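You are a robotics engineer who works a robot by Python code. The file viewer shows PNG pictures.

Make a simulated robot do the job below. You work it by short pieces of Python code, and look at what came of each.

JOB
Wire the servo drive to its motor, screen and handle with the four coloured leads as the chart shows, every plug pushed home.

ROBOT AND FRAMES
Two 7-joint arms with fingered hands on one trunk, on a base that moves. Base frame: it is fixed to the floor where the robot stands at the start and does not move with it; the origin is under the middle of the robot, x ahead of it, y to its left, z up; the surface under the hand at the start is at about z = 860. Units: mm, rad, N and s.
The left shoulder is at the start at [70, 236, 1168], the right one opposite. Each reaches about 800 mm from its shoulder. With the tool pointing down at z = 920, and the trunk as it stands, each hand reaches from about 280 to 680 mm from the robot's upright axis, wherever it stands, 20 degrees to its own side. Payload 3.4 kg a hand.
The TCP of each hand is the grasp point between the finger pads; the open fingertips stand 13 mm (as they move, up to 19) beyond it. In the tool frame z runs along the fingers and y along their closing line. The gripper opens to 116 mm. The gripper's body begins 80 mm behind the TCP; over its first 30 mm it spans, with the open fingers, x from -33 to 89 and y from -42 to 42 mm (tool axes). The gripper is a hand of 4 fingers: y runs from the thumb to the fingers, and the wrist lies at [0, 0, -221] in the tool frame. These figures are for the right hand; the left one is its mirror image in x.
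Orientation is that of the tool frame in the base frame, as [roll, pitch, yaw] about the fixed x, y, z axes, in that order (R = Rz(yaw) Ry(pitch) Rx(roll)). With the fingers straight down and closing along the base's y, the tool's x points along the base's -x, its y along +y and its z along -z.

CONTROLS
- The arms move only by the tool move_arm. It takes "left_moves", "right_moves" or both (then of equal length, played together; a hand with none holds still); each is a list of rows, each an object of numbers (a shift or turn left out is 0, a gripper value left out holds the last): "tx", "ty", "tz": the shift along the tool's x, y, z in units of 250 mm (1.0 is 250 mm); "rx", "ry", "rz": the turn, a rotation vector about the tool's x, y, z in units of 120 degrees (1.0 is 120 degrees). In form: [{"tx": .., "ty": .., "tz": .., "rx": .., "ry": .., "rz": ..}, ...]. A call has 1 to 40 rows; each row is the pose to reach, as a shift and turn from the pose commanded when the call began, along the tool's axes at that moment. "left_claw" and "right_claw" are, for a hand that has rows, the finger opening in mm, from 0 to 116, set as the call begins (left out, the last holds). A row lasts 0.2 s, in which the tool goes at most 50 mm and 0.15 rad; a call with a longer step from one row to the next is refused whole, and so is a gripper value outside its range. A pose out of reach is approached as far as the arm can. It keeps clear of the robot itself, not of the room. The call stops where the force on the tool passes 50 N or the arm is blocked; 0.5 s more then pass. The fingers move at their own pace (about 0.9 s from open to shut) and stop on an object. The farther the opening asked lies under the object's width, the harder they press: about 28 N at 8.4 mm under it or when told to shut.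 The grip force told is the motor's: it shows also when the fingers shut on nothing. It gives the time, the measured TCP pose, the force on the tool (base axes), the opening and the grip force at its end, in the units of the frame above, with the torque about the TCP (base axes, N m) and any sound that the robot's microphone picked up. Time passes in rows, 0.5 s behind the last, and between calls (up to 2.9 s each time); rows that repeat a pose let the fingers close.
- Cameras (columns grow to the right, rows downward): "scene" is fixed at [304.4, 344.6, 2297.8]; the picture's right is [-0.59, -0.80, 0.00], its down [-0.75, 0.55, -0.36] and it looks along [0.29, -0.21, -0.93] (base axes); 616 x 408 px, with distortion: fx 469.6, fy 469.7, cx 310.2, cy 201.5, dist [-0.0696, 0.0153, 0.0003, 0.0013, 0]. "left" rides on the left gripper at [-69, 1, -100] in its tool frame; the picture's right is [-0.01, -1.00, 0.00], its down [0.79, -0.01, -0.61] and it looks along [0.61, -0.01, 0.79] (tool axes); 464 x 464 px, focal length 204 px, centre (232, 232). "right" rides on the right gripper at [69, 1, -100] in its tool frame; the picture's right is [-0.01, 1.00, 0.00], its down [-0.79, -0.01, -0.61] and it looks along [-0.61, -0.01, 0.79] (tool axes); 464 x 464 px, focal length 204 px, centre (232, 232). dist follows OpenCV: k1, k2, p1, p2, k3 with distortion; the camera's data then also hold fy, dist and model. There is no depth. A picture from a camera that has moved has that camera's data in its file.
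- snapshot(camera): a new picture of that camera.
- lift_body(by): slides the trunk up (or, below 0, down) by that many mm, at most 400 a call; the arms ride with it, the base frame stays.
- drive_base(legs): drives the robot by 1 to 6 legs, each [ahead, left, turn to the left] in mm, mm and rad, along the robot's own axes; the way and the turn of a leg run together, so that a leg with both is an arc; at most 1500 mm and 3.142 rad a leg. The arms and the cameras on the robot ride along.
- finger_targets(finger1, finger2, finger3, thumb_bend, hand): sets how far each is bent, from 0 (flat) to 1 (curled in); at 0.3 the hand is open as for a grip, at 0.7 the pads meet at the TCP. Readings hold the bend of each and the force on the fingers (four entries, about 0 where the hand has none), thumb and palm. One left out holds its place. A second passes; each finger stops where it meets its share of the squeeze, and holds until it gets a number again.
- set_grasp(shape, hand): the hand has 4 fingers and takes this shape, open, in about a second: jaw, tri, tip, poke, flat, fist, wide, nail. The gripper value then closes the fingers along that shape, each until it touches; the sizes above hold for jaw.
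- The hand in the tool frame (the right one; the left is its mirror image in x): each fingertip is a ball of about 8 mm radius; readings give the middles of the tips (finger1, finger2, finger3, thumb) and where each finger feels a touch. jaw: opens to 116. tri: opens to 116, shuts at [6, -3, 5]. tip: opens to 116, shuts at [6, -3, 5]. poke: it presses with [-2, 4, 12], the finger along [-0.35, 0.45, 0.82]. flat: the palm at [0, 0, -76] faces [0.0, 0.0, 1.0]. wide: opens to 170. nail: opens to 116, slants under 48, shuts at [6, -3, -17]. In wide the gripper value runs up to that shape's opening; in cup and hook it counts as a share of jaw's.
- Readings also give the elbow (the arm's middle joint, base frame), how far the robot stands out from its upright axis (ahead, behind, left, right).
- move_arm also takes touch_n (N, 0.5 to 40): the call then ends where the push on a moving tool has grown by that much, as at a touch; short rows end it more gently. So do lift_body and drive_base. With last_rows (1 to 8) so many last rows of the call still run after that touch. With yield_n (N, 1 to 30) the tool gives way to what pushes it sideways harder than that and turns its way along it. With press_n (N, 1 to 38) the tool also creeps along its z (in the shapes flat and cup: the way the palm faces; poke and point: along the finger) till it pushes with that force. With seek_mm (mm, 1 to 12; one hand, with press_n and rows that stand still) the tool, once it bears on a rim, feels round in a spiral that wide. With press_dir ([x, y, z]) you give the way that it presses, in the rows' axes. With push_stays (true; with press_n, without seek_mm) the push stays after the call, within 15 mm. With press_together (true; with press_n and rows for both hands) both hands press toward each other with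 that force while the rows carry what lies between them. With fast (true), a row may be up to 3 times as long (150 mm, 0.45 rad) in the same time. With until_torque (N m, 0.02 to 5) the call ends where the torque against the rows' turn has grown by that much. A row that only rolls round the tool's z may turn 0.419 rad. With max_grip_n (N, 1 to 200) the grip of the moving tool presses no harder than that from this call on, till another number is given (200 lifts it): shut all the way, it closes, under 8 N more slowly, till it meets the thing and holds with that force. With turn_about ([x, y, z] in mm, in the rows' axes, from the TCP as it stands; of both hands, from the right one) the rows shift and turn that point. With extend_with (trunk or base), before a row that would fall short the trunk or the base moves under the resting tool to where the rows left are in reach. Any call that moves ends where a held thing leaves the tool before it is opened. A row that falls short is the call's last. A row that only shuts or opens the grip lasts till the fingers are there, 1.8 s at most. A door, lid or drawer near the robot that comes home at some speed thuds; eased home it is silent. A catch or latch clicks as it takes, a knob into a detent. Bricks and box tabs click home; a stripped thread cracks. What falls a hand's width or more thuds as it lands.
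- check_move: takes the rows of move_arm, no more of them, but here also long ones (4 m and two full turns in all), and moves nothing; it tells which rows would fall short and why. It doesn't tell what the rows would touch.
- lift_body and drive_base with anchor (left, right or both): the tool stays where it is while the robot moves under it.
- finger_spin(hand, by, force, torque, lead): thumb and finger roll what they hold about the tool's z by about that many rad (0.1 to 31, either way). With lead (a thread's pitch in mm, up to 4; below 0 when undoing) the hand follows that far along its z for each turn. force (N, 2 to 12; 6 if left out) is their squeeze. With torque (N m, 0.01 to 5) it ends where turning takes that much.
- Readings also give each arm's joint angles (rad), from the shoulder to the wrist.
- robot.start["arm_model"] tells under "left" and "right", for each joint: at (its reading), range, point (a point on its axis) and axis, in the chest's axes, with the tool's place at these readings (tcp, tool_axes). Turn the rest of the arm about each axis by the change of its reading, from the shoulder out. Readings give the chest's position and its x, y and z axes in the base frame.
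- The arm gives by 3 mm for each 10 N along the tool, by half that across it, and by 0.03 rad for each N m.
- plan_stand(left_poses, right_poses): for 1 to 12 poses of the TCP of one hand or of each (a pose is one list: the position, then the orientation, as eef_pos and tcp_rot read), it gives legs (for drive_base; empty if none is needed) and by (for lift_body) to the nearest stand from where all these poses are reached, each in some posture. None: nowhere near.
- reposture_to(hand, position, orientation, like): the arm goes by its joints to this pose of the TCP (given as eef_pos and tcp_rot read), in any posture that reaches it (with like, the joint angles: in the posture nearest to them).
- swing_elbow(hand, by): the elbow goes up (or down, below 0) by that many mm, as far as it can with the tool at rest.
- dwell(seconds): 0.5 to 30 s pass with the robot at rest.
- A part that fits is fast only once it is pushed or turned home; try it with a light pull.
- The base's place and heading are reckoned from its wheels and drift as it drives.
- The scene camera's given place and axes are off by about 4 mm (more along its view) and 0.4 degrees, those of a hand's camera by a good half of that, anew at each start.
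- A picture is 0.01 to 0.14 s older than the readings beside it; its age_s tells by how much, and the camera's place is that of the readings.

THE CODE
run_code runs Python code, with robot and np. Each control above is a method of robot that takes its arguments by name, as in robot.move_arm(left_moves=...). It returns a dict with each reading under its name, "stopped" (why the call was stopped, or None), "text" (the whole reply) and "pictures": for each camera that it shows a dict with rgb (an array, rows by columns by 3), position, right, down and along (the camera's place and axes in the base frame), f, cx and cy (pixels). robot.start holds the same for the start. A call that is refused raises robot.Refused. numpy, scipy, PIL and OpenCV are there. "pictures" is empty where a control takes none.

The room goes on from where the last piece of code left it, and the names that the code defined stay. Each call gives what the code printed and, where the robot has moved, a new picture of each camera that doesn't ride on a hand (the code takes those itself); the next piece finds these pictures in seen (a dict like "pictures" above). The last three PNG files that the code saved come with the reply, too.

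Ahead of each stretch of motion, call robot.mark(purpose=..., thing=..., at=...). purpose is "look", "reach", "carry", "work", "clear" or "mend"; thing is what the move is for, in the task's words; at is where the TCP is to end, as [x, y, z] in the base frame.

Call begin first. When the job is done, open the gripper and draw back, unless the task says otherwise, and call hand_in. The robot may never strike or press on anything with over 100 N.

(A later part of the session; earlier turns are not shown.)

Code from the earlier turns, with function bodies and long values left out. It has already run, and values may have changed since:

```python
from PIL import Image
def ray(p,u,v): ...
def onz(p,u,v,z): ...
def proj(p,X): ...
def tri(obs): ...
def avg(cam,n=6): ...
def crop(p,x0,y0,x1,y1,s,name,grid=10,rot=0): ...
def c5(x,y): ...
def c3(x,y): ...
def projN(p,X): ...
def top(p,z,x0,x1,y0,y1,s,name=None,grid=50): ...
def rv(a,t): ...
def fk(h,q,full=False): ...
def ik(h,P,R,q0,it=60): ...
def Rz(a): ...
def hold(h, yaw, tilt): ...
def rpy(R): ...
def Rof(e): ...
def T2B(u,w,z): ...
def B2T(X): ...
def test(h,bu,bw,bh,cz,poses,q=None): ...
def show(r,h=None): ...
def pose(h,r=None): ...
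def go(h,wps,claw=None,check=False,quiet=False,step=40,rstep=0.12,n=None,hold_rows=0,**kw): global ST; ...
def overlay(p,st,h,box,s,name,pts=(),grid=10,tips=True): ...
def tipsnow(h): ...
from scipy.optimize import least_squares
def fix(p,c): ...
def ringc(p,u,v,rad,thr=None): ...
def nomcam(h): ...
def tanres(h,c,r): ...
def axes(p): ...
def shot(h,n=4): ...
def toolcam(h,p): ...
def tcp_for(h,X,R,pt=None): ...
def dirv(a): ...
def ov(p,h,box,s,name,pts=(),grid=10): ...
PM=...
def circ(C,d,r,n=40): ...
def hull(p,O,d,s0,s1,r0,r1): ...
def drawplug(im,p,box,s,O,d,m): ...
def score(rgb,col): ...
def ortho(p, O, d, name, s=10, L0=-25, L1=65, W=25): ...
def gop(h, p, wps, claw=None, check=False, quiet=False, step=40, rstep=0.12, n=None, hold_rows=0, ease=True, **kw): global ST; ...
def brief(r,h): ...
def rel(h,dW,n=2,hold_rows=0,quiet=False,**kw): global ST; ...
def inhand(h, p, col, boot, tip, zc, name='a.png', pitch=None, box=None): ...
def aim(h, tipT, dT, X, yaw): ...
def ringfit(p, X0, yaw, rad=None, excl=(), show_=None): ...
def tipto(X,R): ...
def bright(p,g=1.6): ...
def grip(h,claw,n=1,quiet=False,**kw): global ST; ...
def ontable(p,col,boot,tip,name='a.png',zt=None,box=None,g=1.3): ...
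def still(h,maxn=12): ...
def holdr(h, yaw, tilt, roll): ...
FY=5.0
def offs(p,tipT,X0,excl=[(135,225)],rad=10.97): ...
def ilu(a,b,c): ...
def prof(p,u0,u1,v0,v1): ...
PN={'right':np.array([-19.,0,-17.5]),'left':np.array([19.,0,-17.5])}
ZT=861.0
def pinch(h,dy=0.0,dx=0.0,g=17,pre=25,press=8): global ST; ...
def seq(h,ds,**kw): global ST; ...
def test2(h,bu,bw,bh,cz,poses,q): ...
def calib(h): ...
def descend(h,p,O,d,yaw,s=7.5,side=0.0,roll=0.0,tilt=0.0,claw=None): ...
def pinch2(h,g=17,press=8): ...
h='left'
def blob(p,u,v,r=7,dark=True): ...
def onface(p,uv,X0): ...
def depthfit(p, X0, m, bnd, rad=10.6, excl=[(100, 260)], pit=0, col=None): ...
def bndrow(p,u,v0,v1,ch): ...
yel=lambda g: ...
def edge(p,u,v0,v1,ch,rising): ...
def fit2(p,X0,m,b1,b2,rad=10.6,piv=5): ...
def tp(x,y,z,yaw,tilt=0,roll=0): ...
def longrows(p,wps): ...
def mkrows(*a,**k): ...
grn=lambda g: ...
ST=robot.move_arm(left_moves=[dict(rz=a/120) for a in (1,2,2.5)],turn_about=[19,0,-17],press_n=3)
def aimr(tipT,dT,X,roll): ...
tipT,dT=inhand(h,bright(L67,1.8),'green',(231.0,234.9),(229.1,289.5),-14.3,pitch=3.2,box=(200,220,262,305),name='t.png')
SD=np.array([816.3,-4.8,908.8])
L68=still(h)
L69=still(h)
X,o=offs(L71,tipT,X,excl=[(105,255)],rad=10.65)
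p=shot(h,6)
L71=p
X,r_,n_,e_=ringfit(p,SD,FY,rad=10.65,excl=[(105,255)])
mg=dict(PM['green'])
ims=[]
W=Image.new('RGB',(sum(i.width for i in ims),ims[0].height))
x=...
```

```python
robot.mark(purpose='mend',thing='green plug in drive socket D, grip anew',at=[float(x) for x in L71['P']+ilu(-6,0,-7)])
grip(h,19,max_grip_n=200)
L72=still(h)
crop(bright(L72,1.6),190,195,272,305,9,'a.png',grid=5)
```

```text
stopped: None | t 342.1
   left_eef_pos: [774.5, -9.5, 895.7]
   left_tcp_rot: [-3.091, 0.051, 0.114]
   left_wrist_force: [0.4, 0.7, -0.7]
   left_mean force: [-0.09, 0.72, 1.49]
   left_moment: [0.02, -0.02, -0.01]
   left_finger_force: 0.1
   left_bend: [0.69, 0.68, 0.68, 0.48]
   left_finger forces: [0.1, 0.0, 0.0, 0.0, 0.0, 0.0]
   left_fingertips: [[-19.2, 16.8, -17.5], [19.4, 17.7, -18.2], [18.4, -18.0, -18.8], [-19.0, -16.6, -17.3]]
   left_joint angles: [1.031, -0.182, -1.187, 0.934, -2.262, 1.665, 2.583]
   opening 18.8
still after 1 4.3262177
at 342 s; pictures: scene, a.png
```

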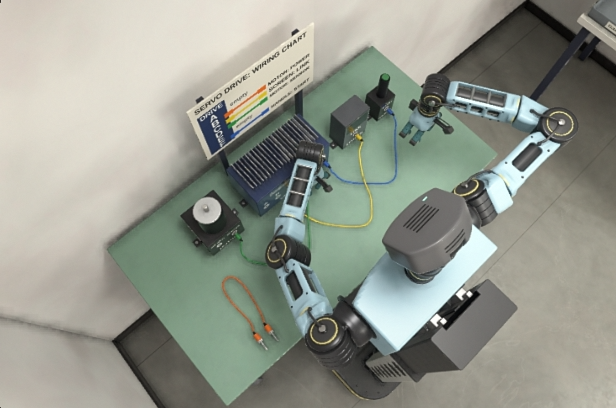

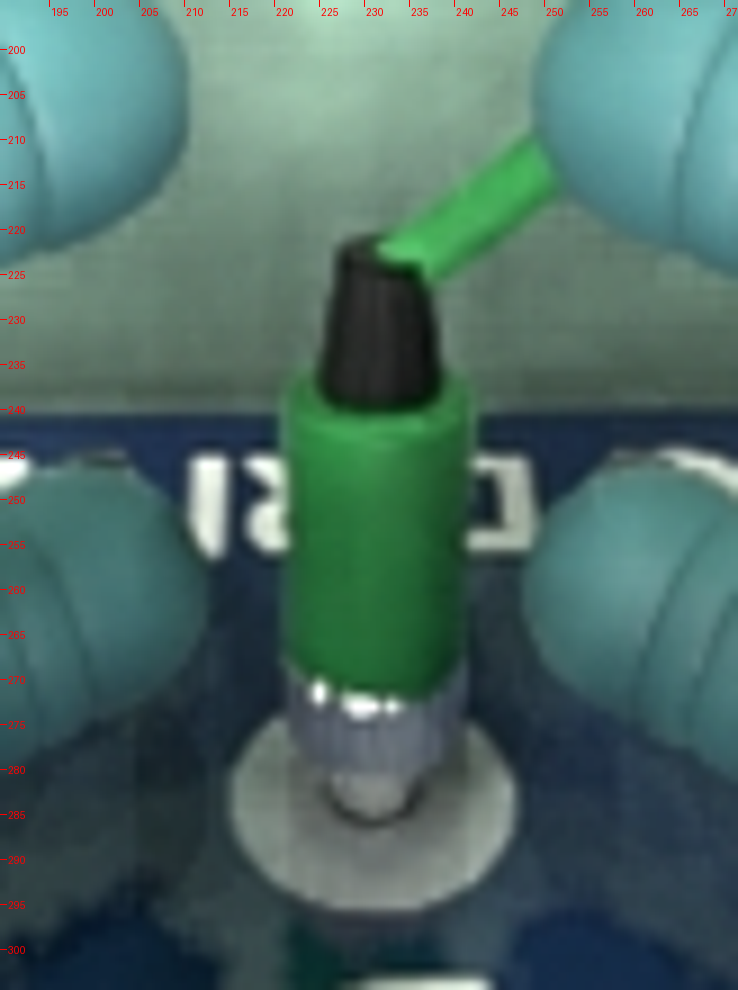

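```python
p=L72
X,r_,n_,e_=ringfit(p,SD,FY,rad=10.65,excl=[(115,245)]); print(X,n_,e_,p['P'])
def fit3(p,X,m,feats):
    # feats: rows of collar front top, body/collar top, boot base top, boot end centre
    def pose_(x):
        dep,pit,yw=x; dd=dirv(FY+yw)*np.cos(pit)+np.array([0,0,np.sin(pit)]); up=np.cross(dd,dirv(FY+yw+90))
        O=X-dd*(m['L']+m['Lc']+m['Lp']-dep); return O,dd,up
    def f(x):
        O,dd,up=pose_(x); pts=[O+dd*(m['L']+m['Lc'])+up*m['r']*.97,O+dd*m['L']+up*m['r'],O+up*m['rb'],O-dd*m['Lb']]
        uv=[proj(p,q) for q in pts]; return [uv[i][1]-feats[i] for i in range(4)]+[uv[3][0]-feats[4]]
    s=least_squares(f,[3,0.1,0]); print('depth, pitch, yaw',s.x[0].round(1),np.degrees(s.x[1]).round(1),s.x[2].round(1),'res',s.fun.round(1)); return pose_(s.x)[:2]
O,dd=fit3(p,X,mg,[280.3,272.2,240.3,222.8,231.5])
print('rear in tool',p['R'].T@(O-p['P']))
box=(200,205,262,300); im=crop(bright(p,1.6),*box,10,'a.png',grid=5); drawplug(im,p,box,10,O,dd,mg); im.save('a.png')
```

```text
[815.98  -4.76 908.85] 45 0.1 [774.62  -9.69 895.32]
depth, pitch, yaw 1.8 7.0 0.9 res [ 0.3 -0.4  0.3 -0.2 -0. ]
rear in tool [ 6.81 -1.02 -9.62]
at 342 s; pictures: a.png
```

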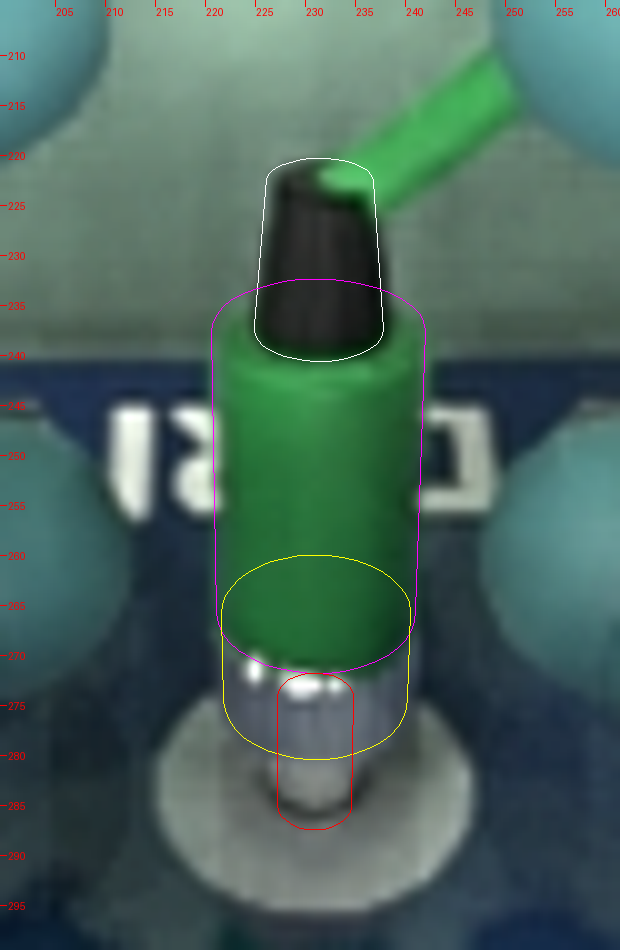

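```python
Rg=rv(dirv(FY),np.radians(3))@L72['R']; G=O+dd*7.0
gop(h,L72,[(tcp_for(h,G,Rg,np.array([19,0,-17.8])),Rg)],n=3,hold_rows=1,ease=False)
L73=shot(h,2)
crop(bright(L73,1.6),190,205,272,315,9,'a.png',grid=5)
print(L73['R'].T@(G-L73['P']))
```

```text
stopped: None | t 343.2
   left_eef_pos: [768.6, -8.5, 889.2]
   left_tcp_rot: [-3.039, 0.048, 0.115]
   left_wrist_force: [0.4, -0.2, -0.2]
   left_moment: [0.02, -0.03, -0.06]
   left_finger_force: 0.2
   left_bend: [0.69, 0.68, 0.69, 0.48]
   left_finger forces: [0.0, 0.1, 0.0, 0.1, 0.1, 0.0]
   left_fingertips: [[-19.2, 16.8, -17.5], [19.4, 17.7, -18.2], [18.6, -17.8, -16.6], [-19.0, -16.6, -17.3]]
   left_joint angles: [1.031, -0.206, -1.215, 0.908, -2.278, 1.682, 2.601]
[ 19.86  -0.39 -16.73]
at 343 s; pictures: scene, a.png
```

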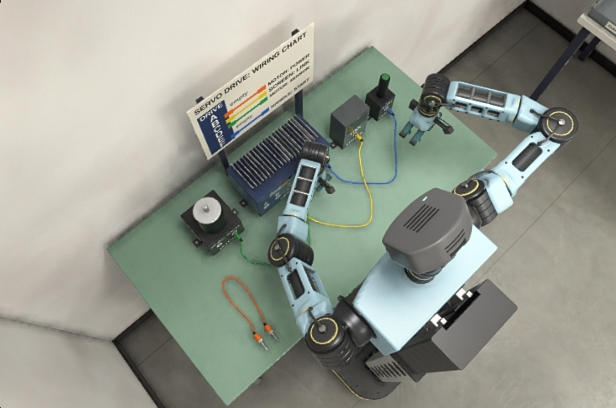

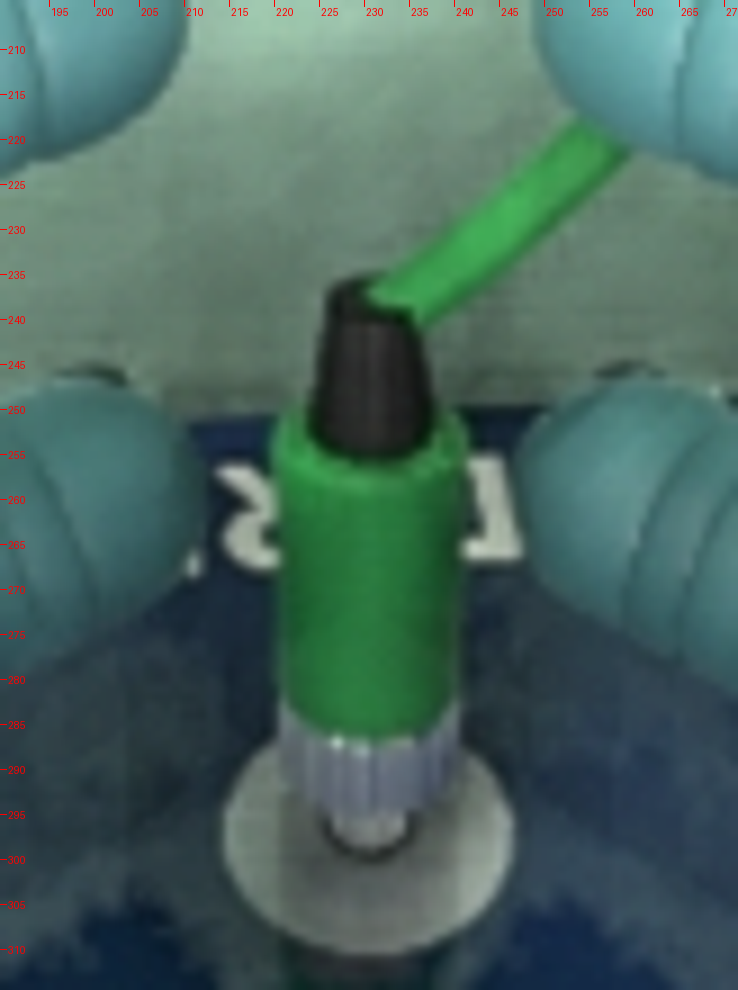

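```python
X,r_,n_,e_=ringfit(L73,SD,FY,rad=10.65,excl=[(115,245)]); O,dd=fit3(L73,X,mg,[295,286.6,255.6,237.3,230.0]); print(L73['R'].T@(O+dd*7-L73['P']))
g_=L73['R'].T@(O+dd*7-L73['P'])
if g_[2]>-16.5:
    rel(h,L73['R']@np.array([g_[0]-19,g_[1],g_[2]+18]),n=1,quiet=True)
grip(h,0,n=4,max_grip_n=20)
L74=shot(h,3)
crop(bright(L74,1.6),190,205,272,315,9,'a.png',grid=5)
```

```text
depth, pitch, yaw 1.9 7.9 1.0 res [ 0.  -0.1 -0.   0.1  0. ]
[ 19.6   -0.35 -17.07]
stopped: None | t 344.8
   left_eef_pos: [768.6, -8.7, 888.9]
   left_tcp_rot: [-3.039, 0.048, 0.115]
   left_wrist_force: [0.5, -1.0, -0.3]
   left_mean force: [0.07, 0.0, -0.1]
   left_moment: [-0.01, 0.01, 0.0]
   left_finger_force: 20.5
   left_bend: [0.77, 0.74, 0.73, 0.55]
   left_finger forces: [0.0, 18.0, 17.5, 0.0, 0.0, 0.1]
   left_fingertips: [[-18.4, 4.9, -19.3], [19.3, 10.4, -17.9], [19.7, -11.9, -18.3], [-18.9, -5.2, -20.4]]
   left_touch: [-, [19.5, 6.1, -18.1], [18.9, -6.7, -17.6], -]
   left_joint angles: [1.031, -0.206, -1.216, 0.906, -2.278, 1.682, 2.599]
   opening 1.5
at 345 s; pictures: scene, a.png
```

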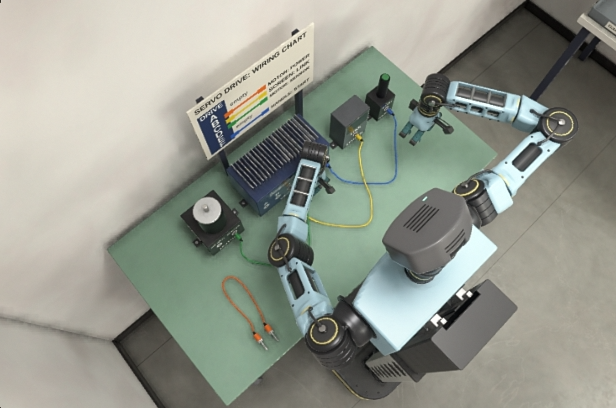

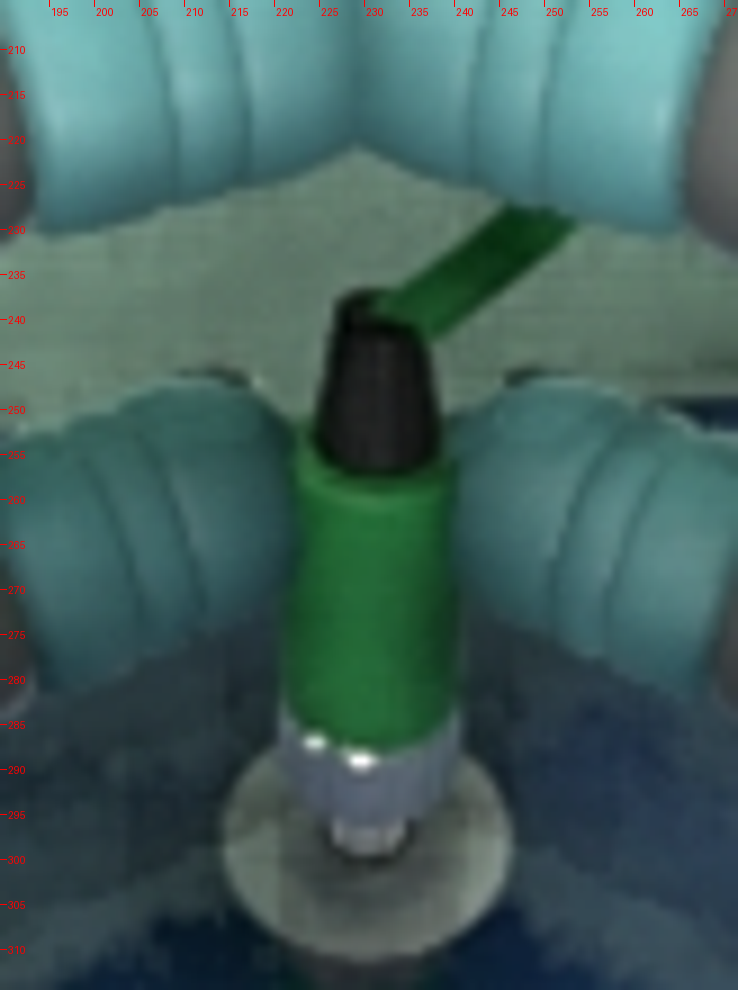

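```python
robot.mark(purpose='work',thing='green plug, push home in drive socket D',at=[float(x) for x in L74['P']+ilu(6,0,3)])
seq(h,[ilu(0.6,0,1.2),ilu(1.2,0,2.4),ilu(2.2,0,2.9),ilu(3.4,0,2.9),ilu(4.5,0,2.8),ilu(4.5,0,2.8)],touch_n=9)
L75=shot(h,3)
crop(bright(L75,1.6),190,205,272,315,9,'a.png',grid=5)
```

```text
stopped: stopped in row 6 (left hand): the force on the tool changed by as much as was asked; the commanded pose now lies on the row's line, as far along as the tool got | t 346.7
   left_eef_pos: [771.0, -8.5, 891.3]
   left_tcp_rot: [-3.04, 0.047, 0.114]
   left_wrist_force: [-5.4, -1.2, -1.5]
   left_moment: [0.0, -0.05, -0.04]
   left_finger_force: 20.1
   left_bend: [0.77, 0.74, 0.73, 0.55]
   left_finger forces: [0.0, 18.3, 17.3, 0.0, 0.1, 0.0]
   left_fingertips: [[-18.4, 4.9, -19.3], [19.3, 10.4, -17.9], [19.7, -11.9, -18.3], [-18.9, -5.2, -20.4]]
   left_touch: [-, [18.9, 6.4, -18.3], [18.4, -6.9, -17.7], -]
   left_joint angles: [1.037, -0.209, -1.215, 0.894, -2.274, 1.679, 2.592]
   stopped in row 6 (left hand): the force on the tool changed by as much as was asked; the commanded pose now lies on the row's line, as far along as the tool got
at 347 s; pictures: scene, a.png
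```

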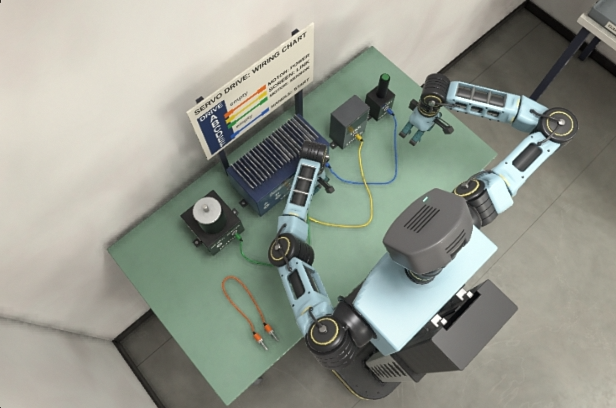

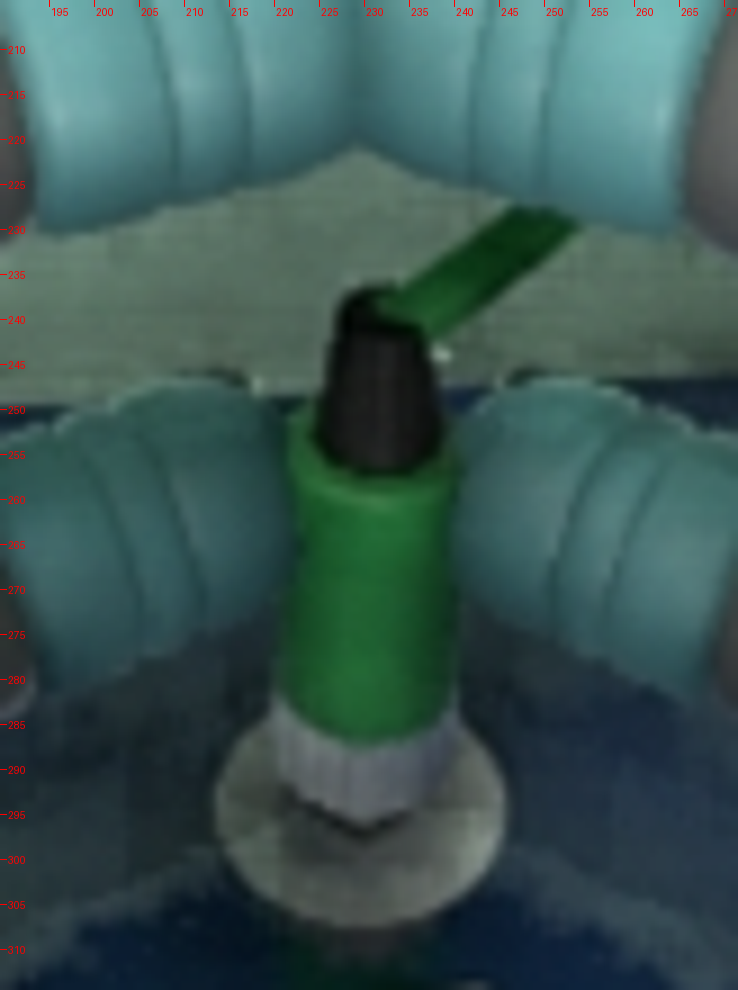

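```python
X,r_,n_,e_=ringfit(L75,SD,FY,rad=10.65,excl=[(110,250)]); O,dd=fit3(L75,X,mg,[295.0,287.2,257.3,238.8,231.0])
up=np.clip(dd[2]*24*0.7,0,2.0); print(up)
seq(h,[ilu(a,-0.04*a,up*min(1,a/3)-0.08*a) for a in (1,2,3,4,5,6,7,8,9,9)],touch_n=13,max_grip_n=25)
L76=shot(h,3)
crop(bright(L76,1.6),190,205,272,315,9,'a.png',grid=5)
```

```text
depth, pitch, yaw 3.9 5.2 -0.2 res [ 0.1 -0.2 -0.2  0.3  0. ]
1.534633290934431
stopped: None | t 348.8
   left_eef_pos: [774.5, -8.3, 890.9]
   left_tcp_rot: [-3.041, 0.048, 0.118]
   left_wrist_force: [-12.9, 0.0, 0.0]
   left_moment: [-0.03, -0.21, 0.04]
   left_finger_force: 25.3
   left_bend: [0.77, 0.74, 0.73, 0.55]
   left_finger forces: [0.0, 21.3, 23.0, 0.0, 0.0, 0.1]
   left_fingertips: [[-18.4, 4.9, -19.3], [19.3, 10.4, -17.9], [19.7, -11.9, -18.3], [-18.9, -5.2, -20.4]]
   left_touch: [-, [19.1, 5.9, -17.9], [18.9, -6.5, -18.2], -]
   left_joint angles: [1.056, -0.236, -1.211, 0.829, -2.271, 1.662, 2.566]
   heard: snap
at 349 s; pictures: scene, a.png
```

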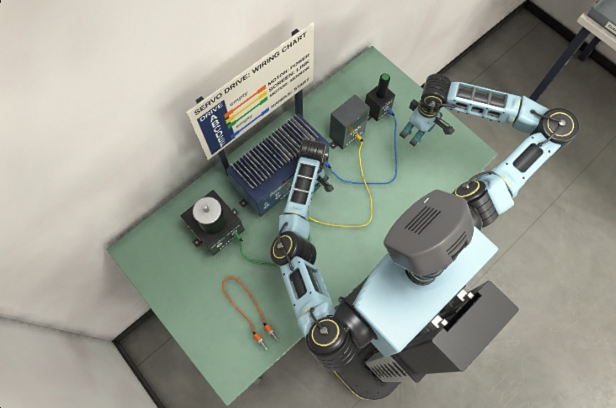

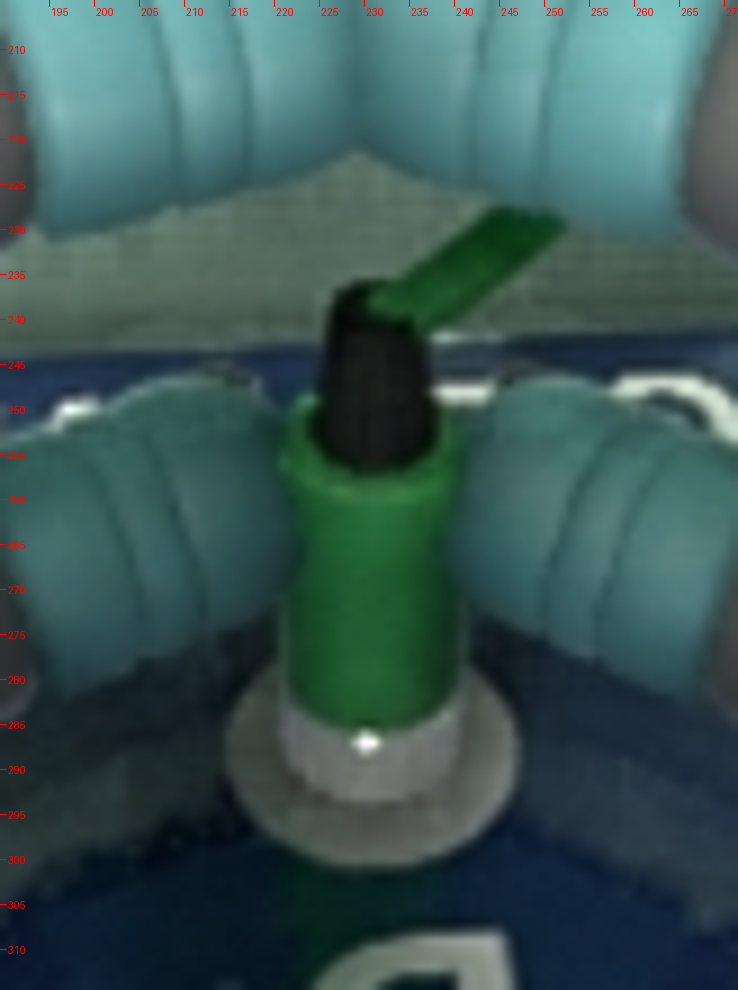

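```python
seq(h,[ilu(a,0,-0.1*a) for a in (1.2,2.4,3,3)],touch_n=7)
L77=shot(h,3); F=-np.array(ST['left_wrist_force'])@dirv(FY)
crop(bright(L77,1.6),190,205,272,315,9,'a.png',grid=5)
b=F/2.0+1.2
seq(h,[ilu(-a,0,0.07*a) for a in (b*.35,b*.65,b*.9,b,b,b)])
robot.mark(purpose='clear',thing='green plug in drive socket D',at=[float(x) for x in ST['left_eef_pos']])
grip(h,20,max_grip_n=200)
L78=still(h); L78=shot(h,5)
X,r_,n_,e_=ringfit(L78,SD,FY,rad=10.65,excl=[(115,245)]); print(X,n_,e_)
box=(200,220,262,310); im=crop(bright(L78,1.9),*box,11,'b.png',grid=5)
drawplug(im,L78,box,11,X-dirv(FY)*(mg['L']+mg['Lc']),dirv(FY),mg); im.save('b.png')
crop(bright(L78,1.2),0,0,464,464,2,'c.png',grid=20)
```

```text
stopped: None | t 349.8
   left_eef_pos: [775.0, -8.4, 890.8]
   left_tcp_rot: [-3.041, 0.043, 0.116]
   left_wrist_force: [-18.5, 0.6, -0.4]
   left_moment: [0.02, -0.28, 0.06]
   left_finger_force: 24.8
   left_bend: [0.77, 0.74, 0.73, 0.55]
   left_finger forces: [0.0, 21.3, 23.8, 0.1, 0.0, 0.0]
   left_fingertips: [[-18.4, 4.9, -19.3], [19.3, 10.4, -17.9], [19.7, -11.9, -18.3], [-18.9, -5.2, -20.4]]
   left_touch: [-, [19.5, 5.8, -18.1], [18.9, -7.0, -18.6], -]
   left_joint angles: [1.058, -0.239, -1.211, 0.819, -2.272, 1.656, 2.562]
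stopped: None | t 351.1
   left_eef_pos: [775.1, -8.1, 892.3]
   left_tcp_rot: [-3.041, 0.051, 0.117]
   left_wrist_force: [2.9, -0.2, -0.8]
   left_mean force: [2.13, -0.37, -0.75]
   left_moment: [0.03, 0.08, -0.05]
   left_finger_force: 24.5
   left_bend: [0.77, 0.74, 0.73, 0.55]
   left_finger forces: [0.1, 22.9, 22.3, 0.0, 0.0, 0.0]
   left_fingertips: [[-18.4, 4.9, -19.3], [19.3, 10.4, -17.9], [19.7, -11.9, -18.3], [-18.9, -5.2, -20.4]]
   left_touch: [-, [19.2, 5.9, -18.0], [17.4, -6.8, -18.3], -]
   left_joint angles: [1.047, -0.216, -1.213, 0.878, -2.271, 1.679, 2.585]
stopped: None | t 352.2
   left_eef_pos: [773.3, -8.3, 892.5]
   left_tcp_rot: [-3.041, 0.049, 0.116]
   left_wrist_force: [0.0, -0.6, 0.4]
   left_mean force: [1.51, -0.08, -0.11]
   left_moment: [0.01, 0.01, 0.01]
   left_finger_force: 0.0
   left_bend: [0.68, 0.67, 0.68, 0.48]
   left_finger forces: [0.0, 0.1, 0.1, 0.0, 0.0, 0.0]
   left_fingertips: [[-19.1, 17.5, -17.0], [19.1, 18.6, -16.7], [18.9, -19.0, -16.2], [-18.4, -18.3, -16.8]]
   left_joint angles: [1.045, -0.216, -1.213, 0.88, -2.271, 1.679, 2.587]
   opening 20.7
still after 1 11.56189
[815.88  -3.93 909.06] 44 0.1
at 352 s; pictures: scene, a.png, b.png, c.png
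```

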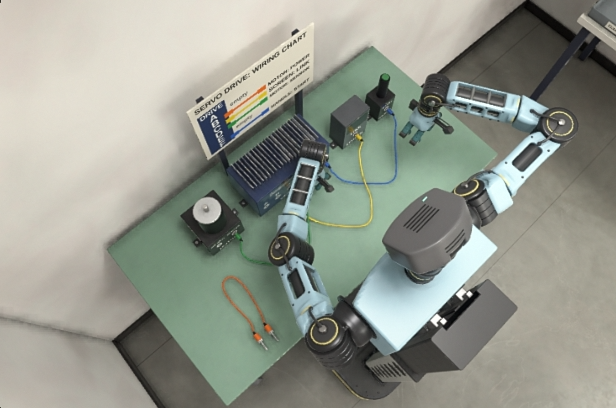

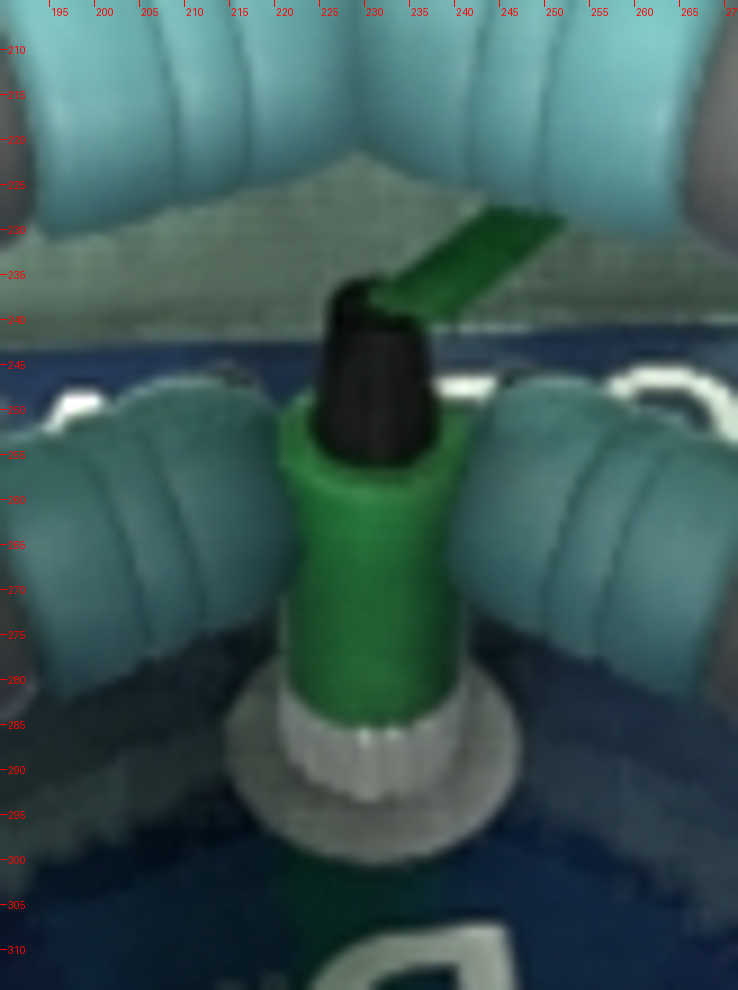

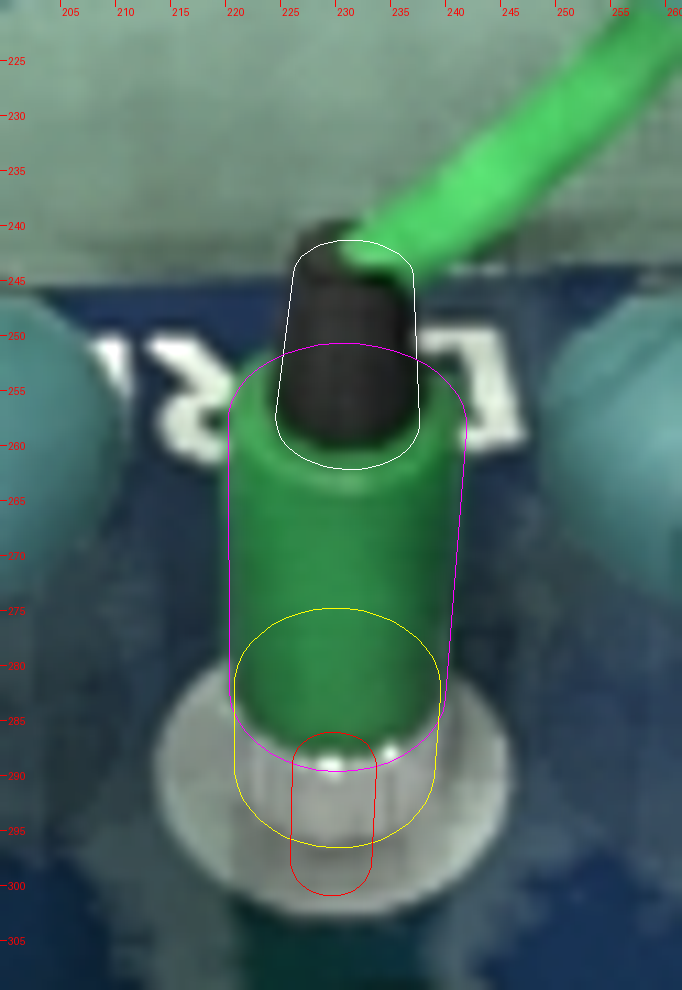

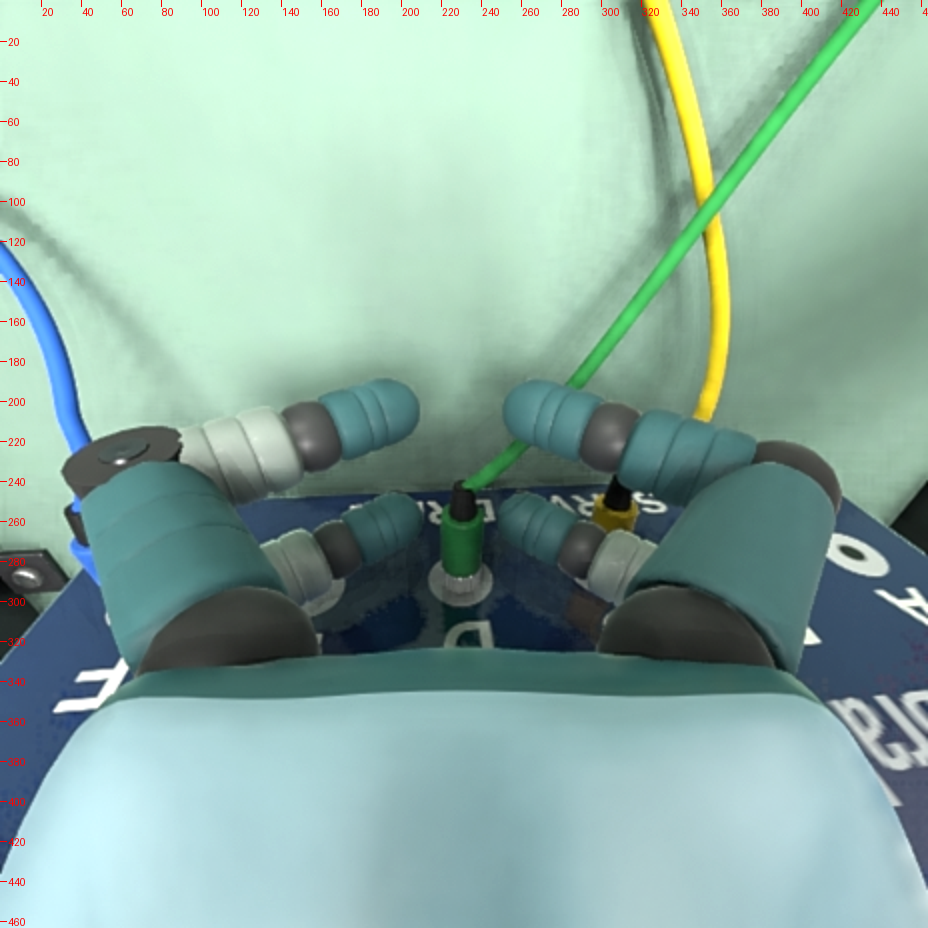

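```python
s=avg('scene',8); top(s,ZT+8,380,860,100,560,2,'c.png',grid=50)
P0,R0=L78['P'],L78['R']
W=[(P0+ilu(-4,0,28),R0),tp(750,10,955,-5,-2,3),tp(660,130,960,-60,-2),tp(560,270,945,-125,-2),tp(512,335,915,-165,-2),tp(500,349,903,-177,-2,-3)]
r=gop(h,L78,W,check=True,step=28,rstep=0.125)
```

```text
29 every row is in reach
at 352 s; pictures: scene, c.png
```

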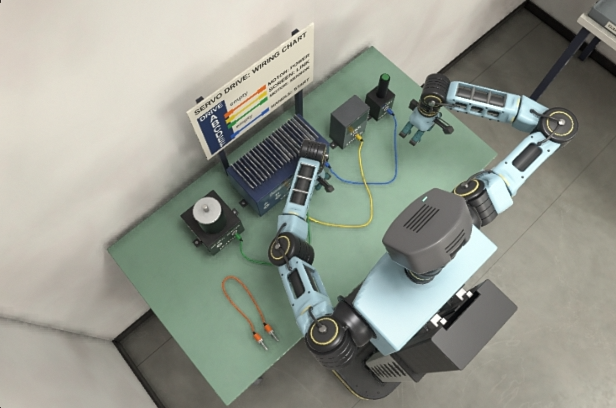

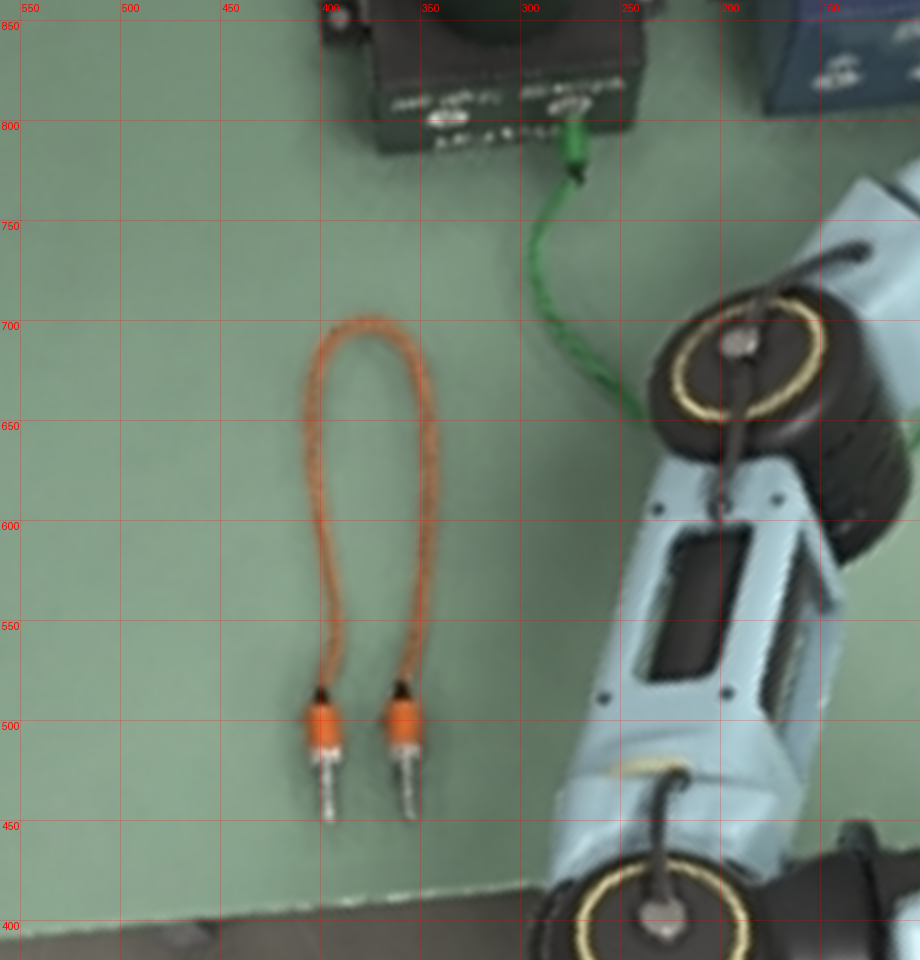

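```python
W[-1]=tp(506,351,903,-176,-2,-3)
robot.mark(purpose='reach',thing='orange lead, first plug',at=[float(x) for x in W[-1][0]])
gop(h,L78,W,step=28,rstep=0.125,claw=26,hold_rows=1)
L79=still(h)
crop(bright(L79,1.2),0,0,464,464,2,'a.png',grid=20)
ov(bright(L79,1.2),h,(130,120,330,320),5,'b.png')
```

```text
stopped: None | t 359.0
   left_eef_pos: [527.2, 352.7, 885.0]
   left_tcp_rot: [3.089, 0.036, -3.075]
   left_wrist_force: [0.6, -1.4, 1.1]
   left_moment: [0.0, 0.01, 0.02]
   left_finger_force: 0.1
   left_bend: [0.66, 0.65, 0.65, 0.48]
   left_finger forces: [0.1, 0.0, 0.0, 0.1, 0.1, 0.0]
   left_fingertips: [[-18.8, 21.0, -16.4], [19.4, 21.5, -16.9], [18.4, -21.5, -16.4], [-19.6, -21.2, -16.9]]
   left_joint angles: [0.846, 1.613, -1.524, 2.47, -2.183, 1.169, -0.595]
still after 2 12.391373
at 359 s; pictures: scene, a.png, b.png
```

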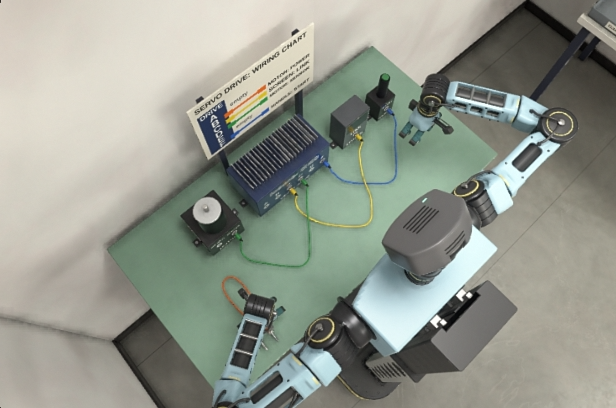

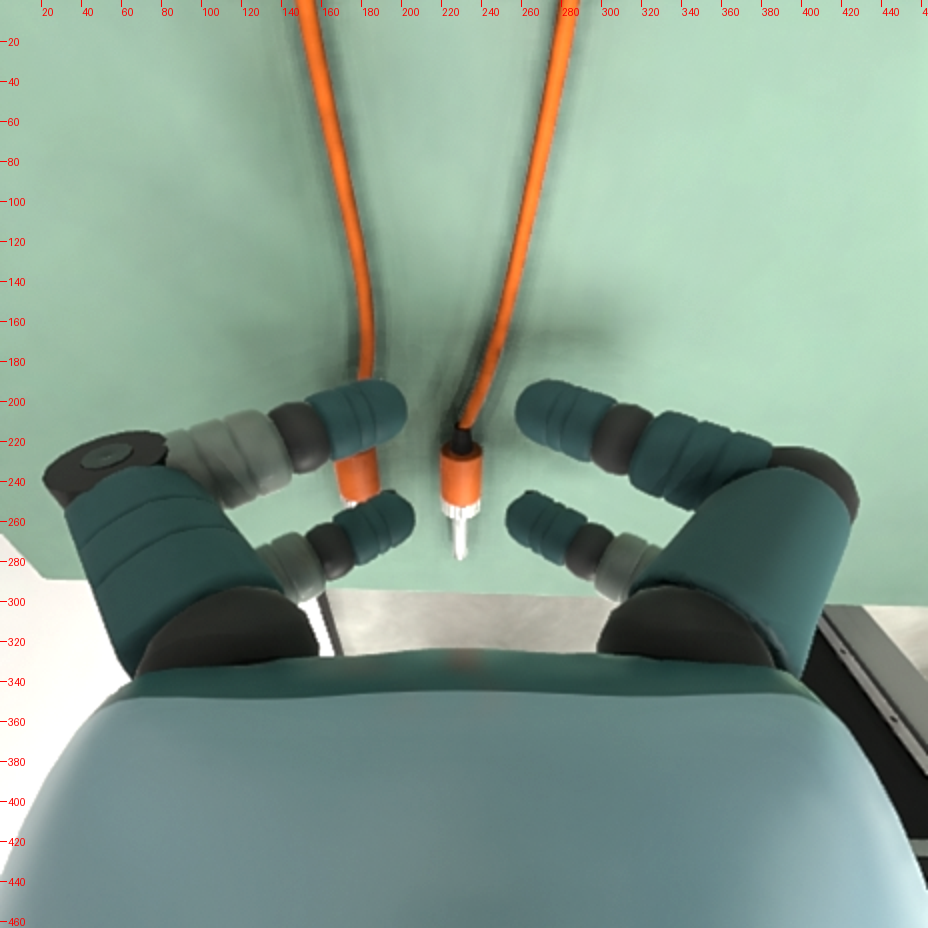

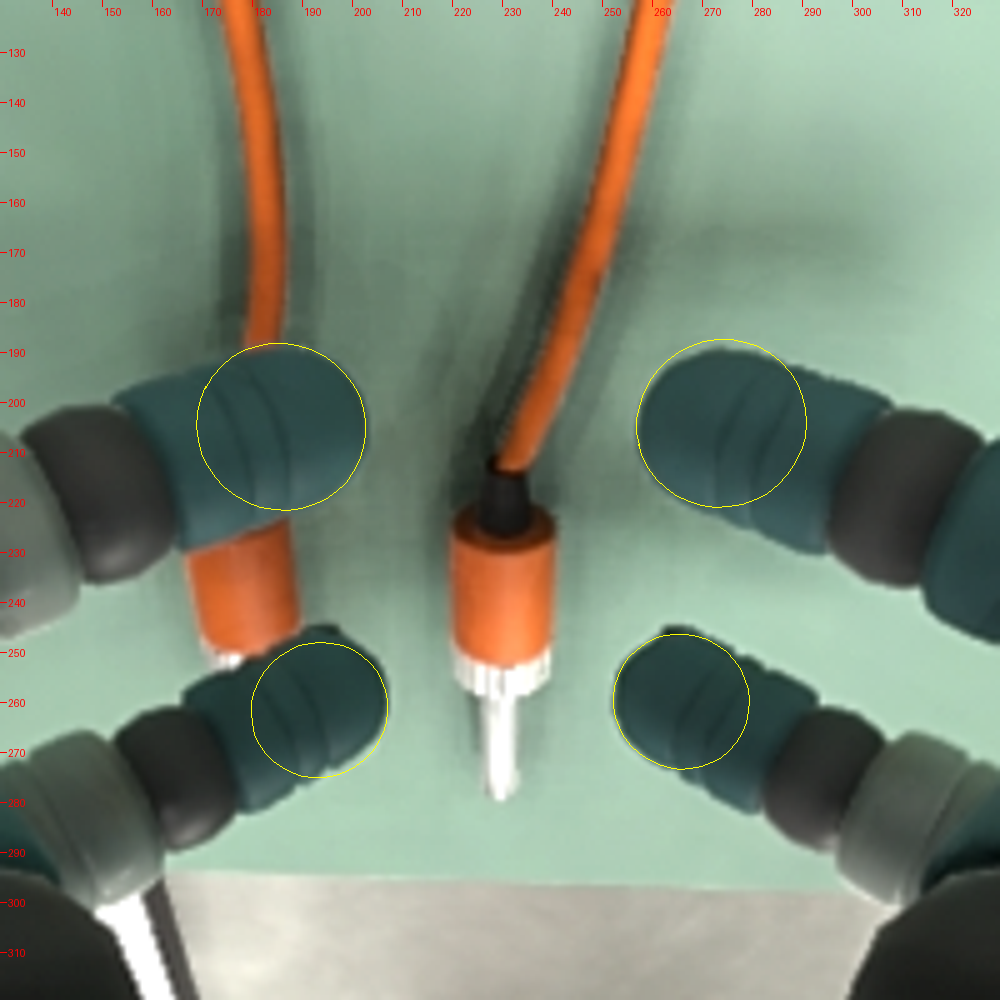

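```python
PM['orange']={'Lb':9.5,'rb':3.8,'L':20.5,'r':7.9,'Lc':6.0,'Lp':30,'rp':2.9}
O,d,yaw=ontable(L79,'orange',(231.2,212.5),(229.7,277.8),g=1.0,zt=860.5)
G=O+d*8
for px in [(236,203),(242,190),(247,176),(251,162)]:
    X=onz(L79,*px,ZT+4); print(px,X, ((X-G)@d).round(1), ((X-G)@dirv(yaw+90)).round(1))
for px in [(182,188),(183,175),(183,160)]:
    X=onz(L79,*px,ZT+4); print('twin',px,X, ((X-G)@d).round(1), ((X-G)@dirv(yaw+90)).round(1))
X=onz(L79,178,238,ZT+7.5); print('twin body',X, ((X-G)@d).round(1), ((X-G)@dirv(yaw+90)).round(1))
print(np.linalg.norm(onz(L79,220.2,232,868.4)-onz(L79,240.8,232,868.4)))
```

```text
rear [511.3 352.3 868.4] yaw -176.9 len 66.0 model 66.0
(236, 203) [526.67 350.11 865.  ] -23.2 3.0
(242, 190) [536.61 347.   865.  ] -33.0 6.7
(247, 176) [546.35 344.83 865.  ] -42.6 9.3
(251, 162) [555.25 343.45 865.  ] -51.4 11.2
twin (182, 188) [534.08 387.   865.  ] -32.6 -33.4
twin (183, 175) [543.12 385.75 865.  ] -41.6 -31.7
twin (183, 160) [552.66 385.14 865.  ] -51.1 -30.6
twin body [494.11 391.87 868.5 ] 7.0 -40.4
15.281073003927473
at 359 s; pictures: a.png
```

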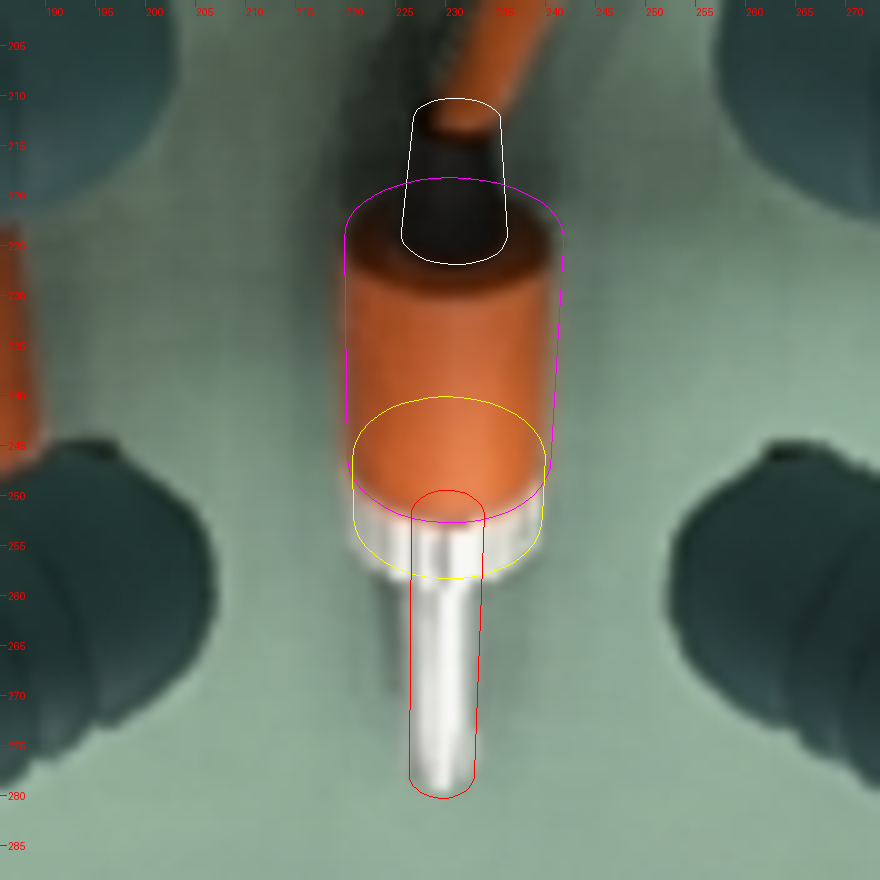

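```python
PM['orange'].update(r=7.65)
Rg=holdr(h,yaw,-1.5,-3.5); G=O+d*8+dirv(yaw+90)*0.8; G[2]=ZT+10
W=[(tcp_for(h,G+[0,0,17],Rg,PN[h]),Rg),(tcp_for(h,G+[0,0,-6],Rg,PN[h]),Rg)]
r=gop(h,L79,W,check=True,step=3.5,ease=False)
gop(h,L79,W,step=3.5,touch_n=2.0,ease=False,claw=22)
L80=shot(h,1); L80=shot(h,2); print('pinch',L80['P']+L80['R']@PN[h],G)
ov(bright(L80,1.3),h,(130,130,330,330),5,'b.png')
```

```text
12 every row is in reach
stopped: stopped in row 12 (left hand): the force on the tool changed by as much as was asked; the commanded pose now lies on the row's line, as far along as the tool got | t 362.1
   left_eef_pos: [522.1, 353.2, 853.1]
   left_tcp_rot: [3.082, 0.024, -3.094]
   left_wrist_force: [0.5, 0.8, 0.8]
   left_moment: [-0.03, 0.0, -0.03]
   left_finger_force: 0.0
   left_bend: [0.67, 0.68, 0.68, 0.48]
   left_finger forces: [0.0, 0.1, 0.7, 0.0, 0.1, 0.0]
   left_fingertips: [[-19.2, 19.2, -18.1], [19.1, 19.5, -18.6], [19.4, -19.1, -18.0], [-18.1, -17.9, -17.5]]
   left_touch: [-, -, [22.9, -16.9, -8.5], -]
   left_joint angles: [0.784, 1.541, -1.566, 2.391, -2.271, 1.124, -0.579]
   stopped in row 12 (left hand): the force on the tool changed by as much as was asked; the commanded pose now lies on the row's line, as far along as the tool got
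pinch [503.85 350.86 870.56] [503.35 351.08 871.  ]
at 362 s; pictures: scene, b.png
```

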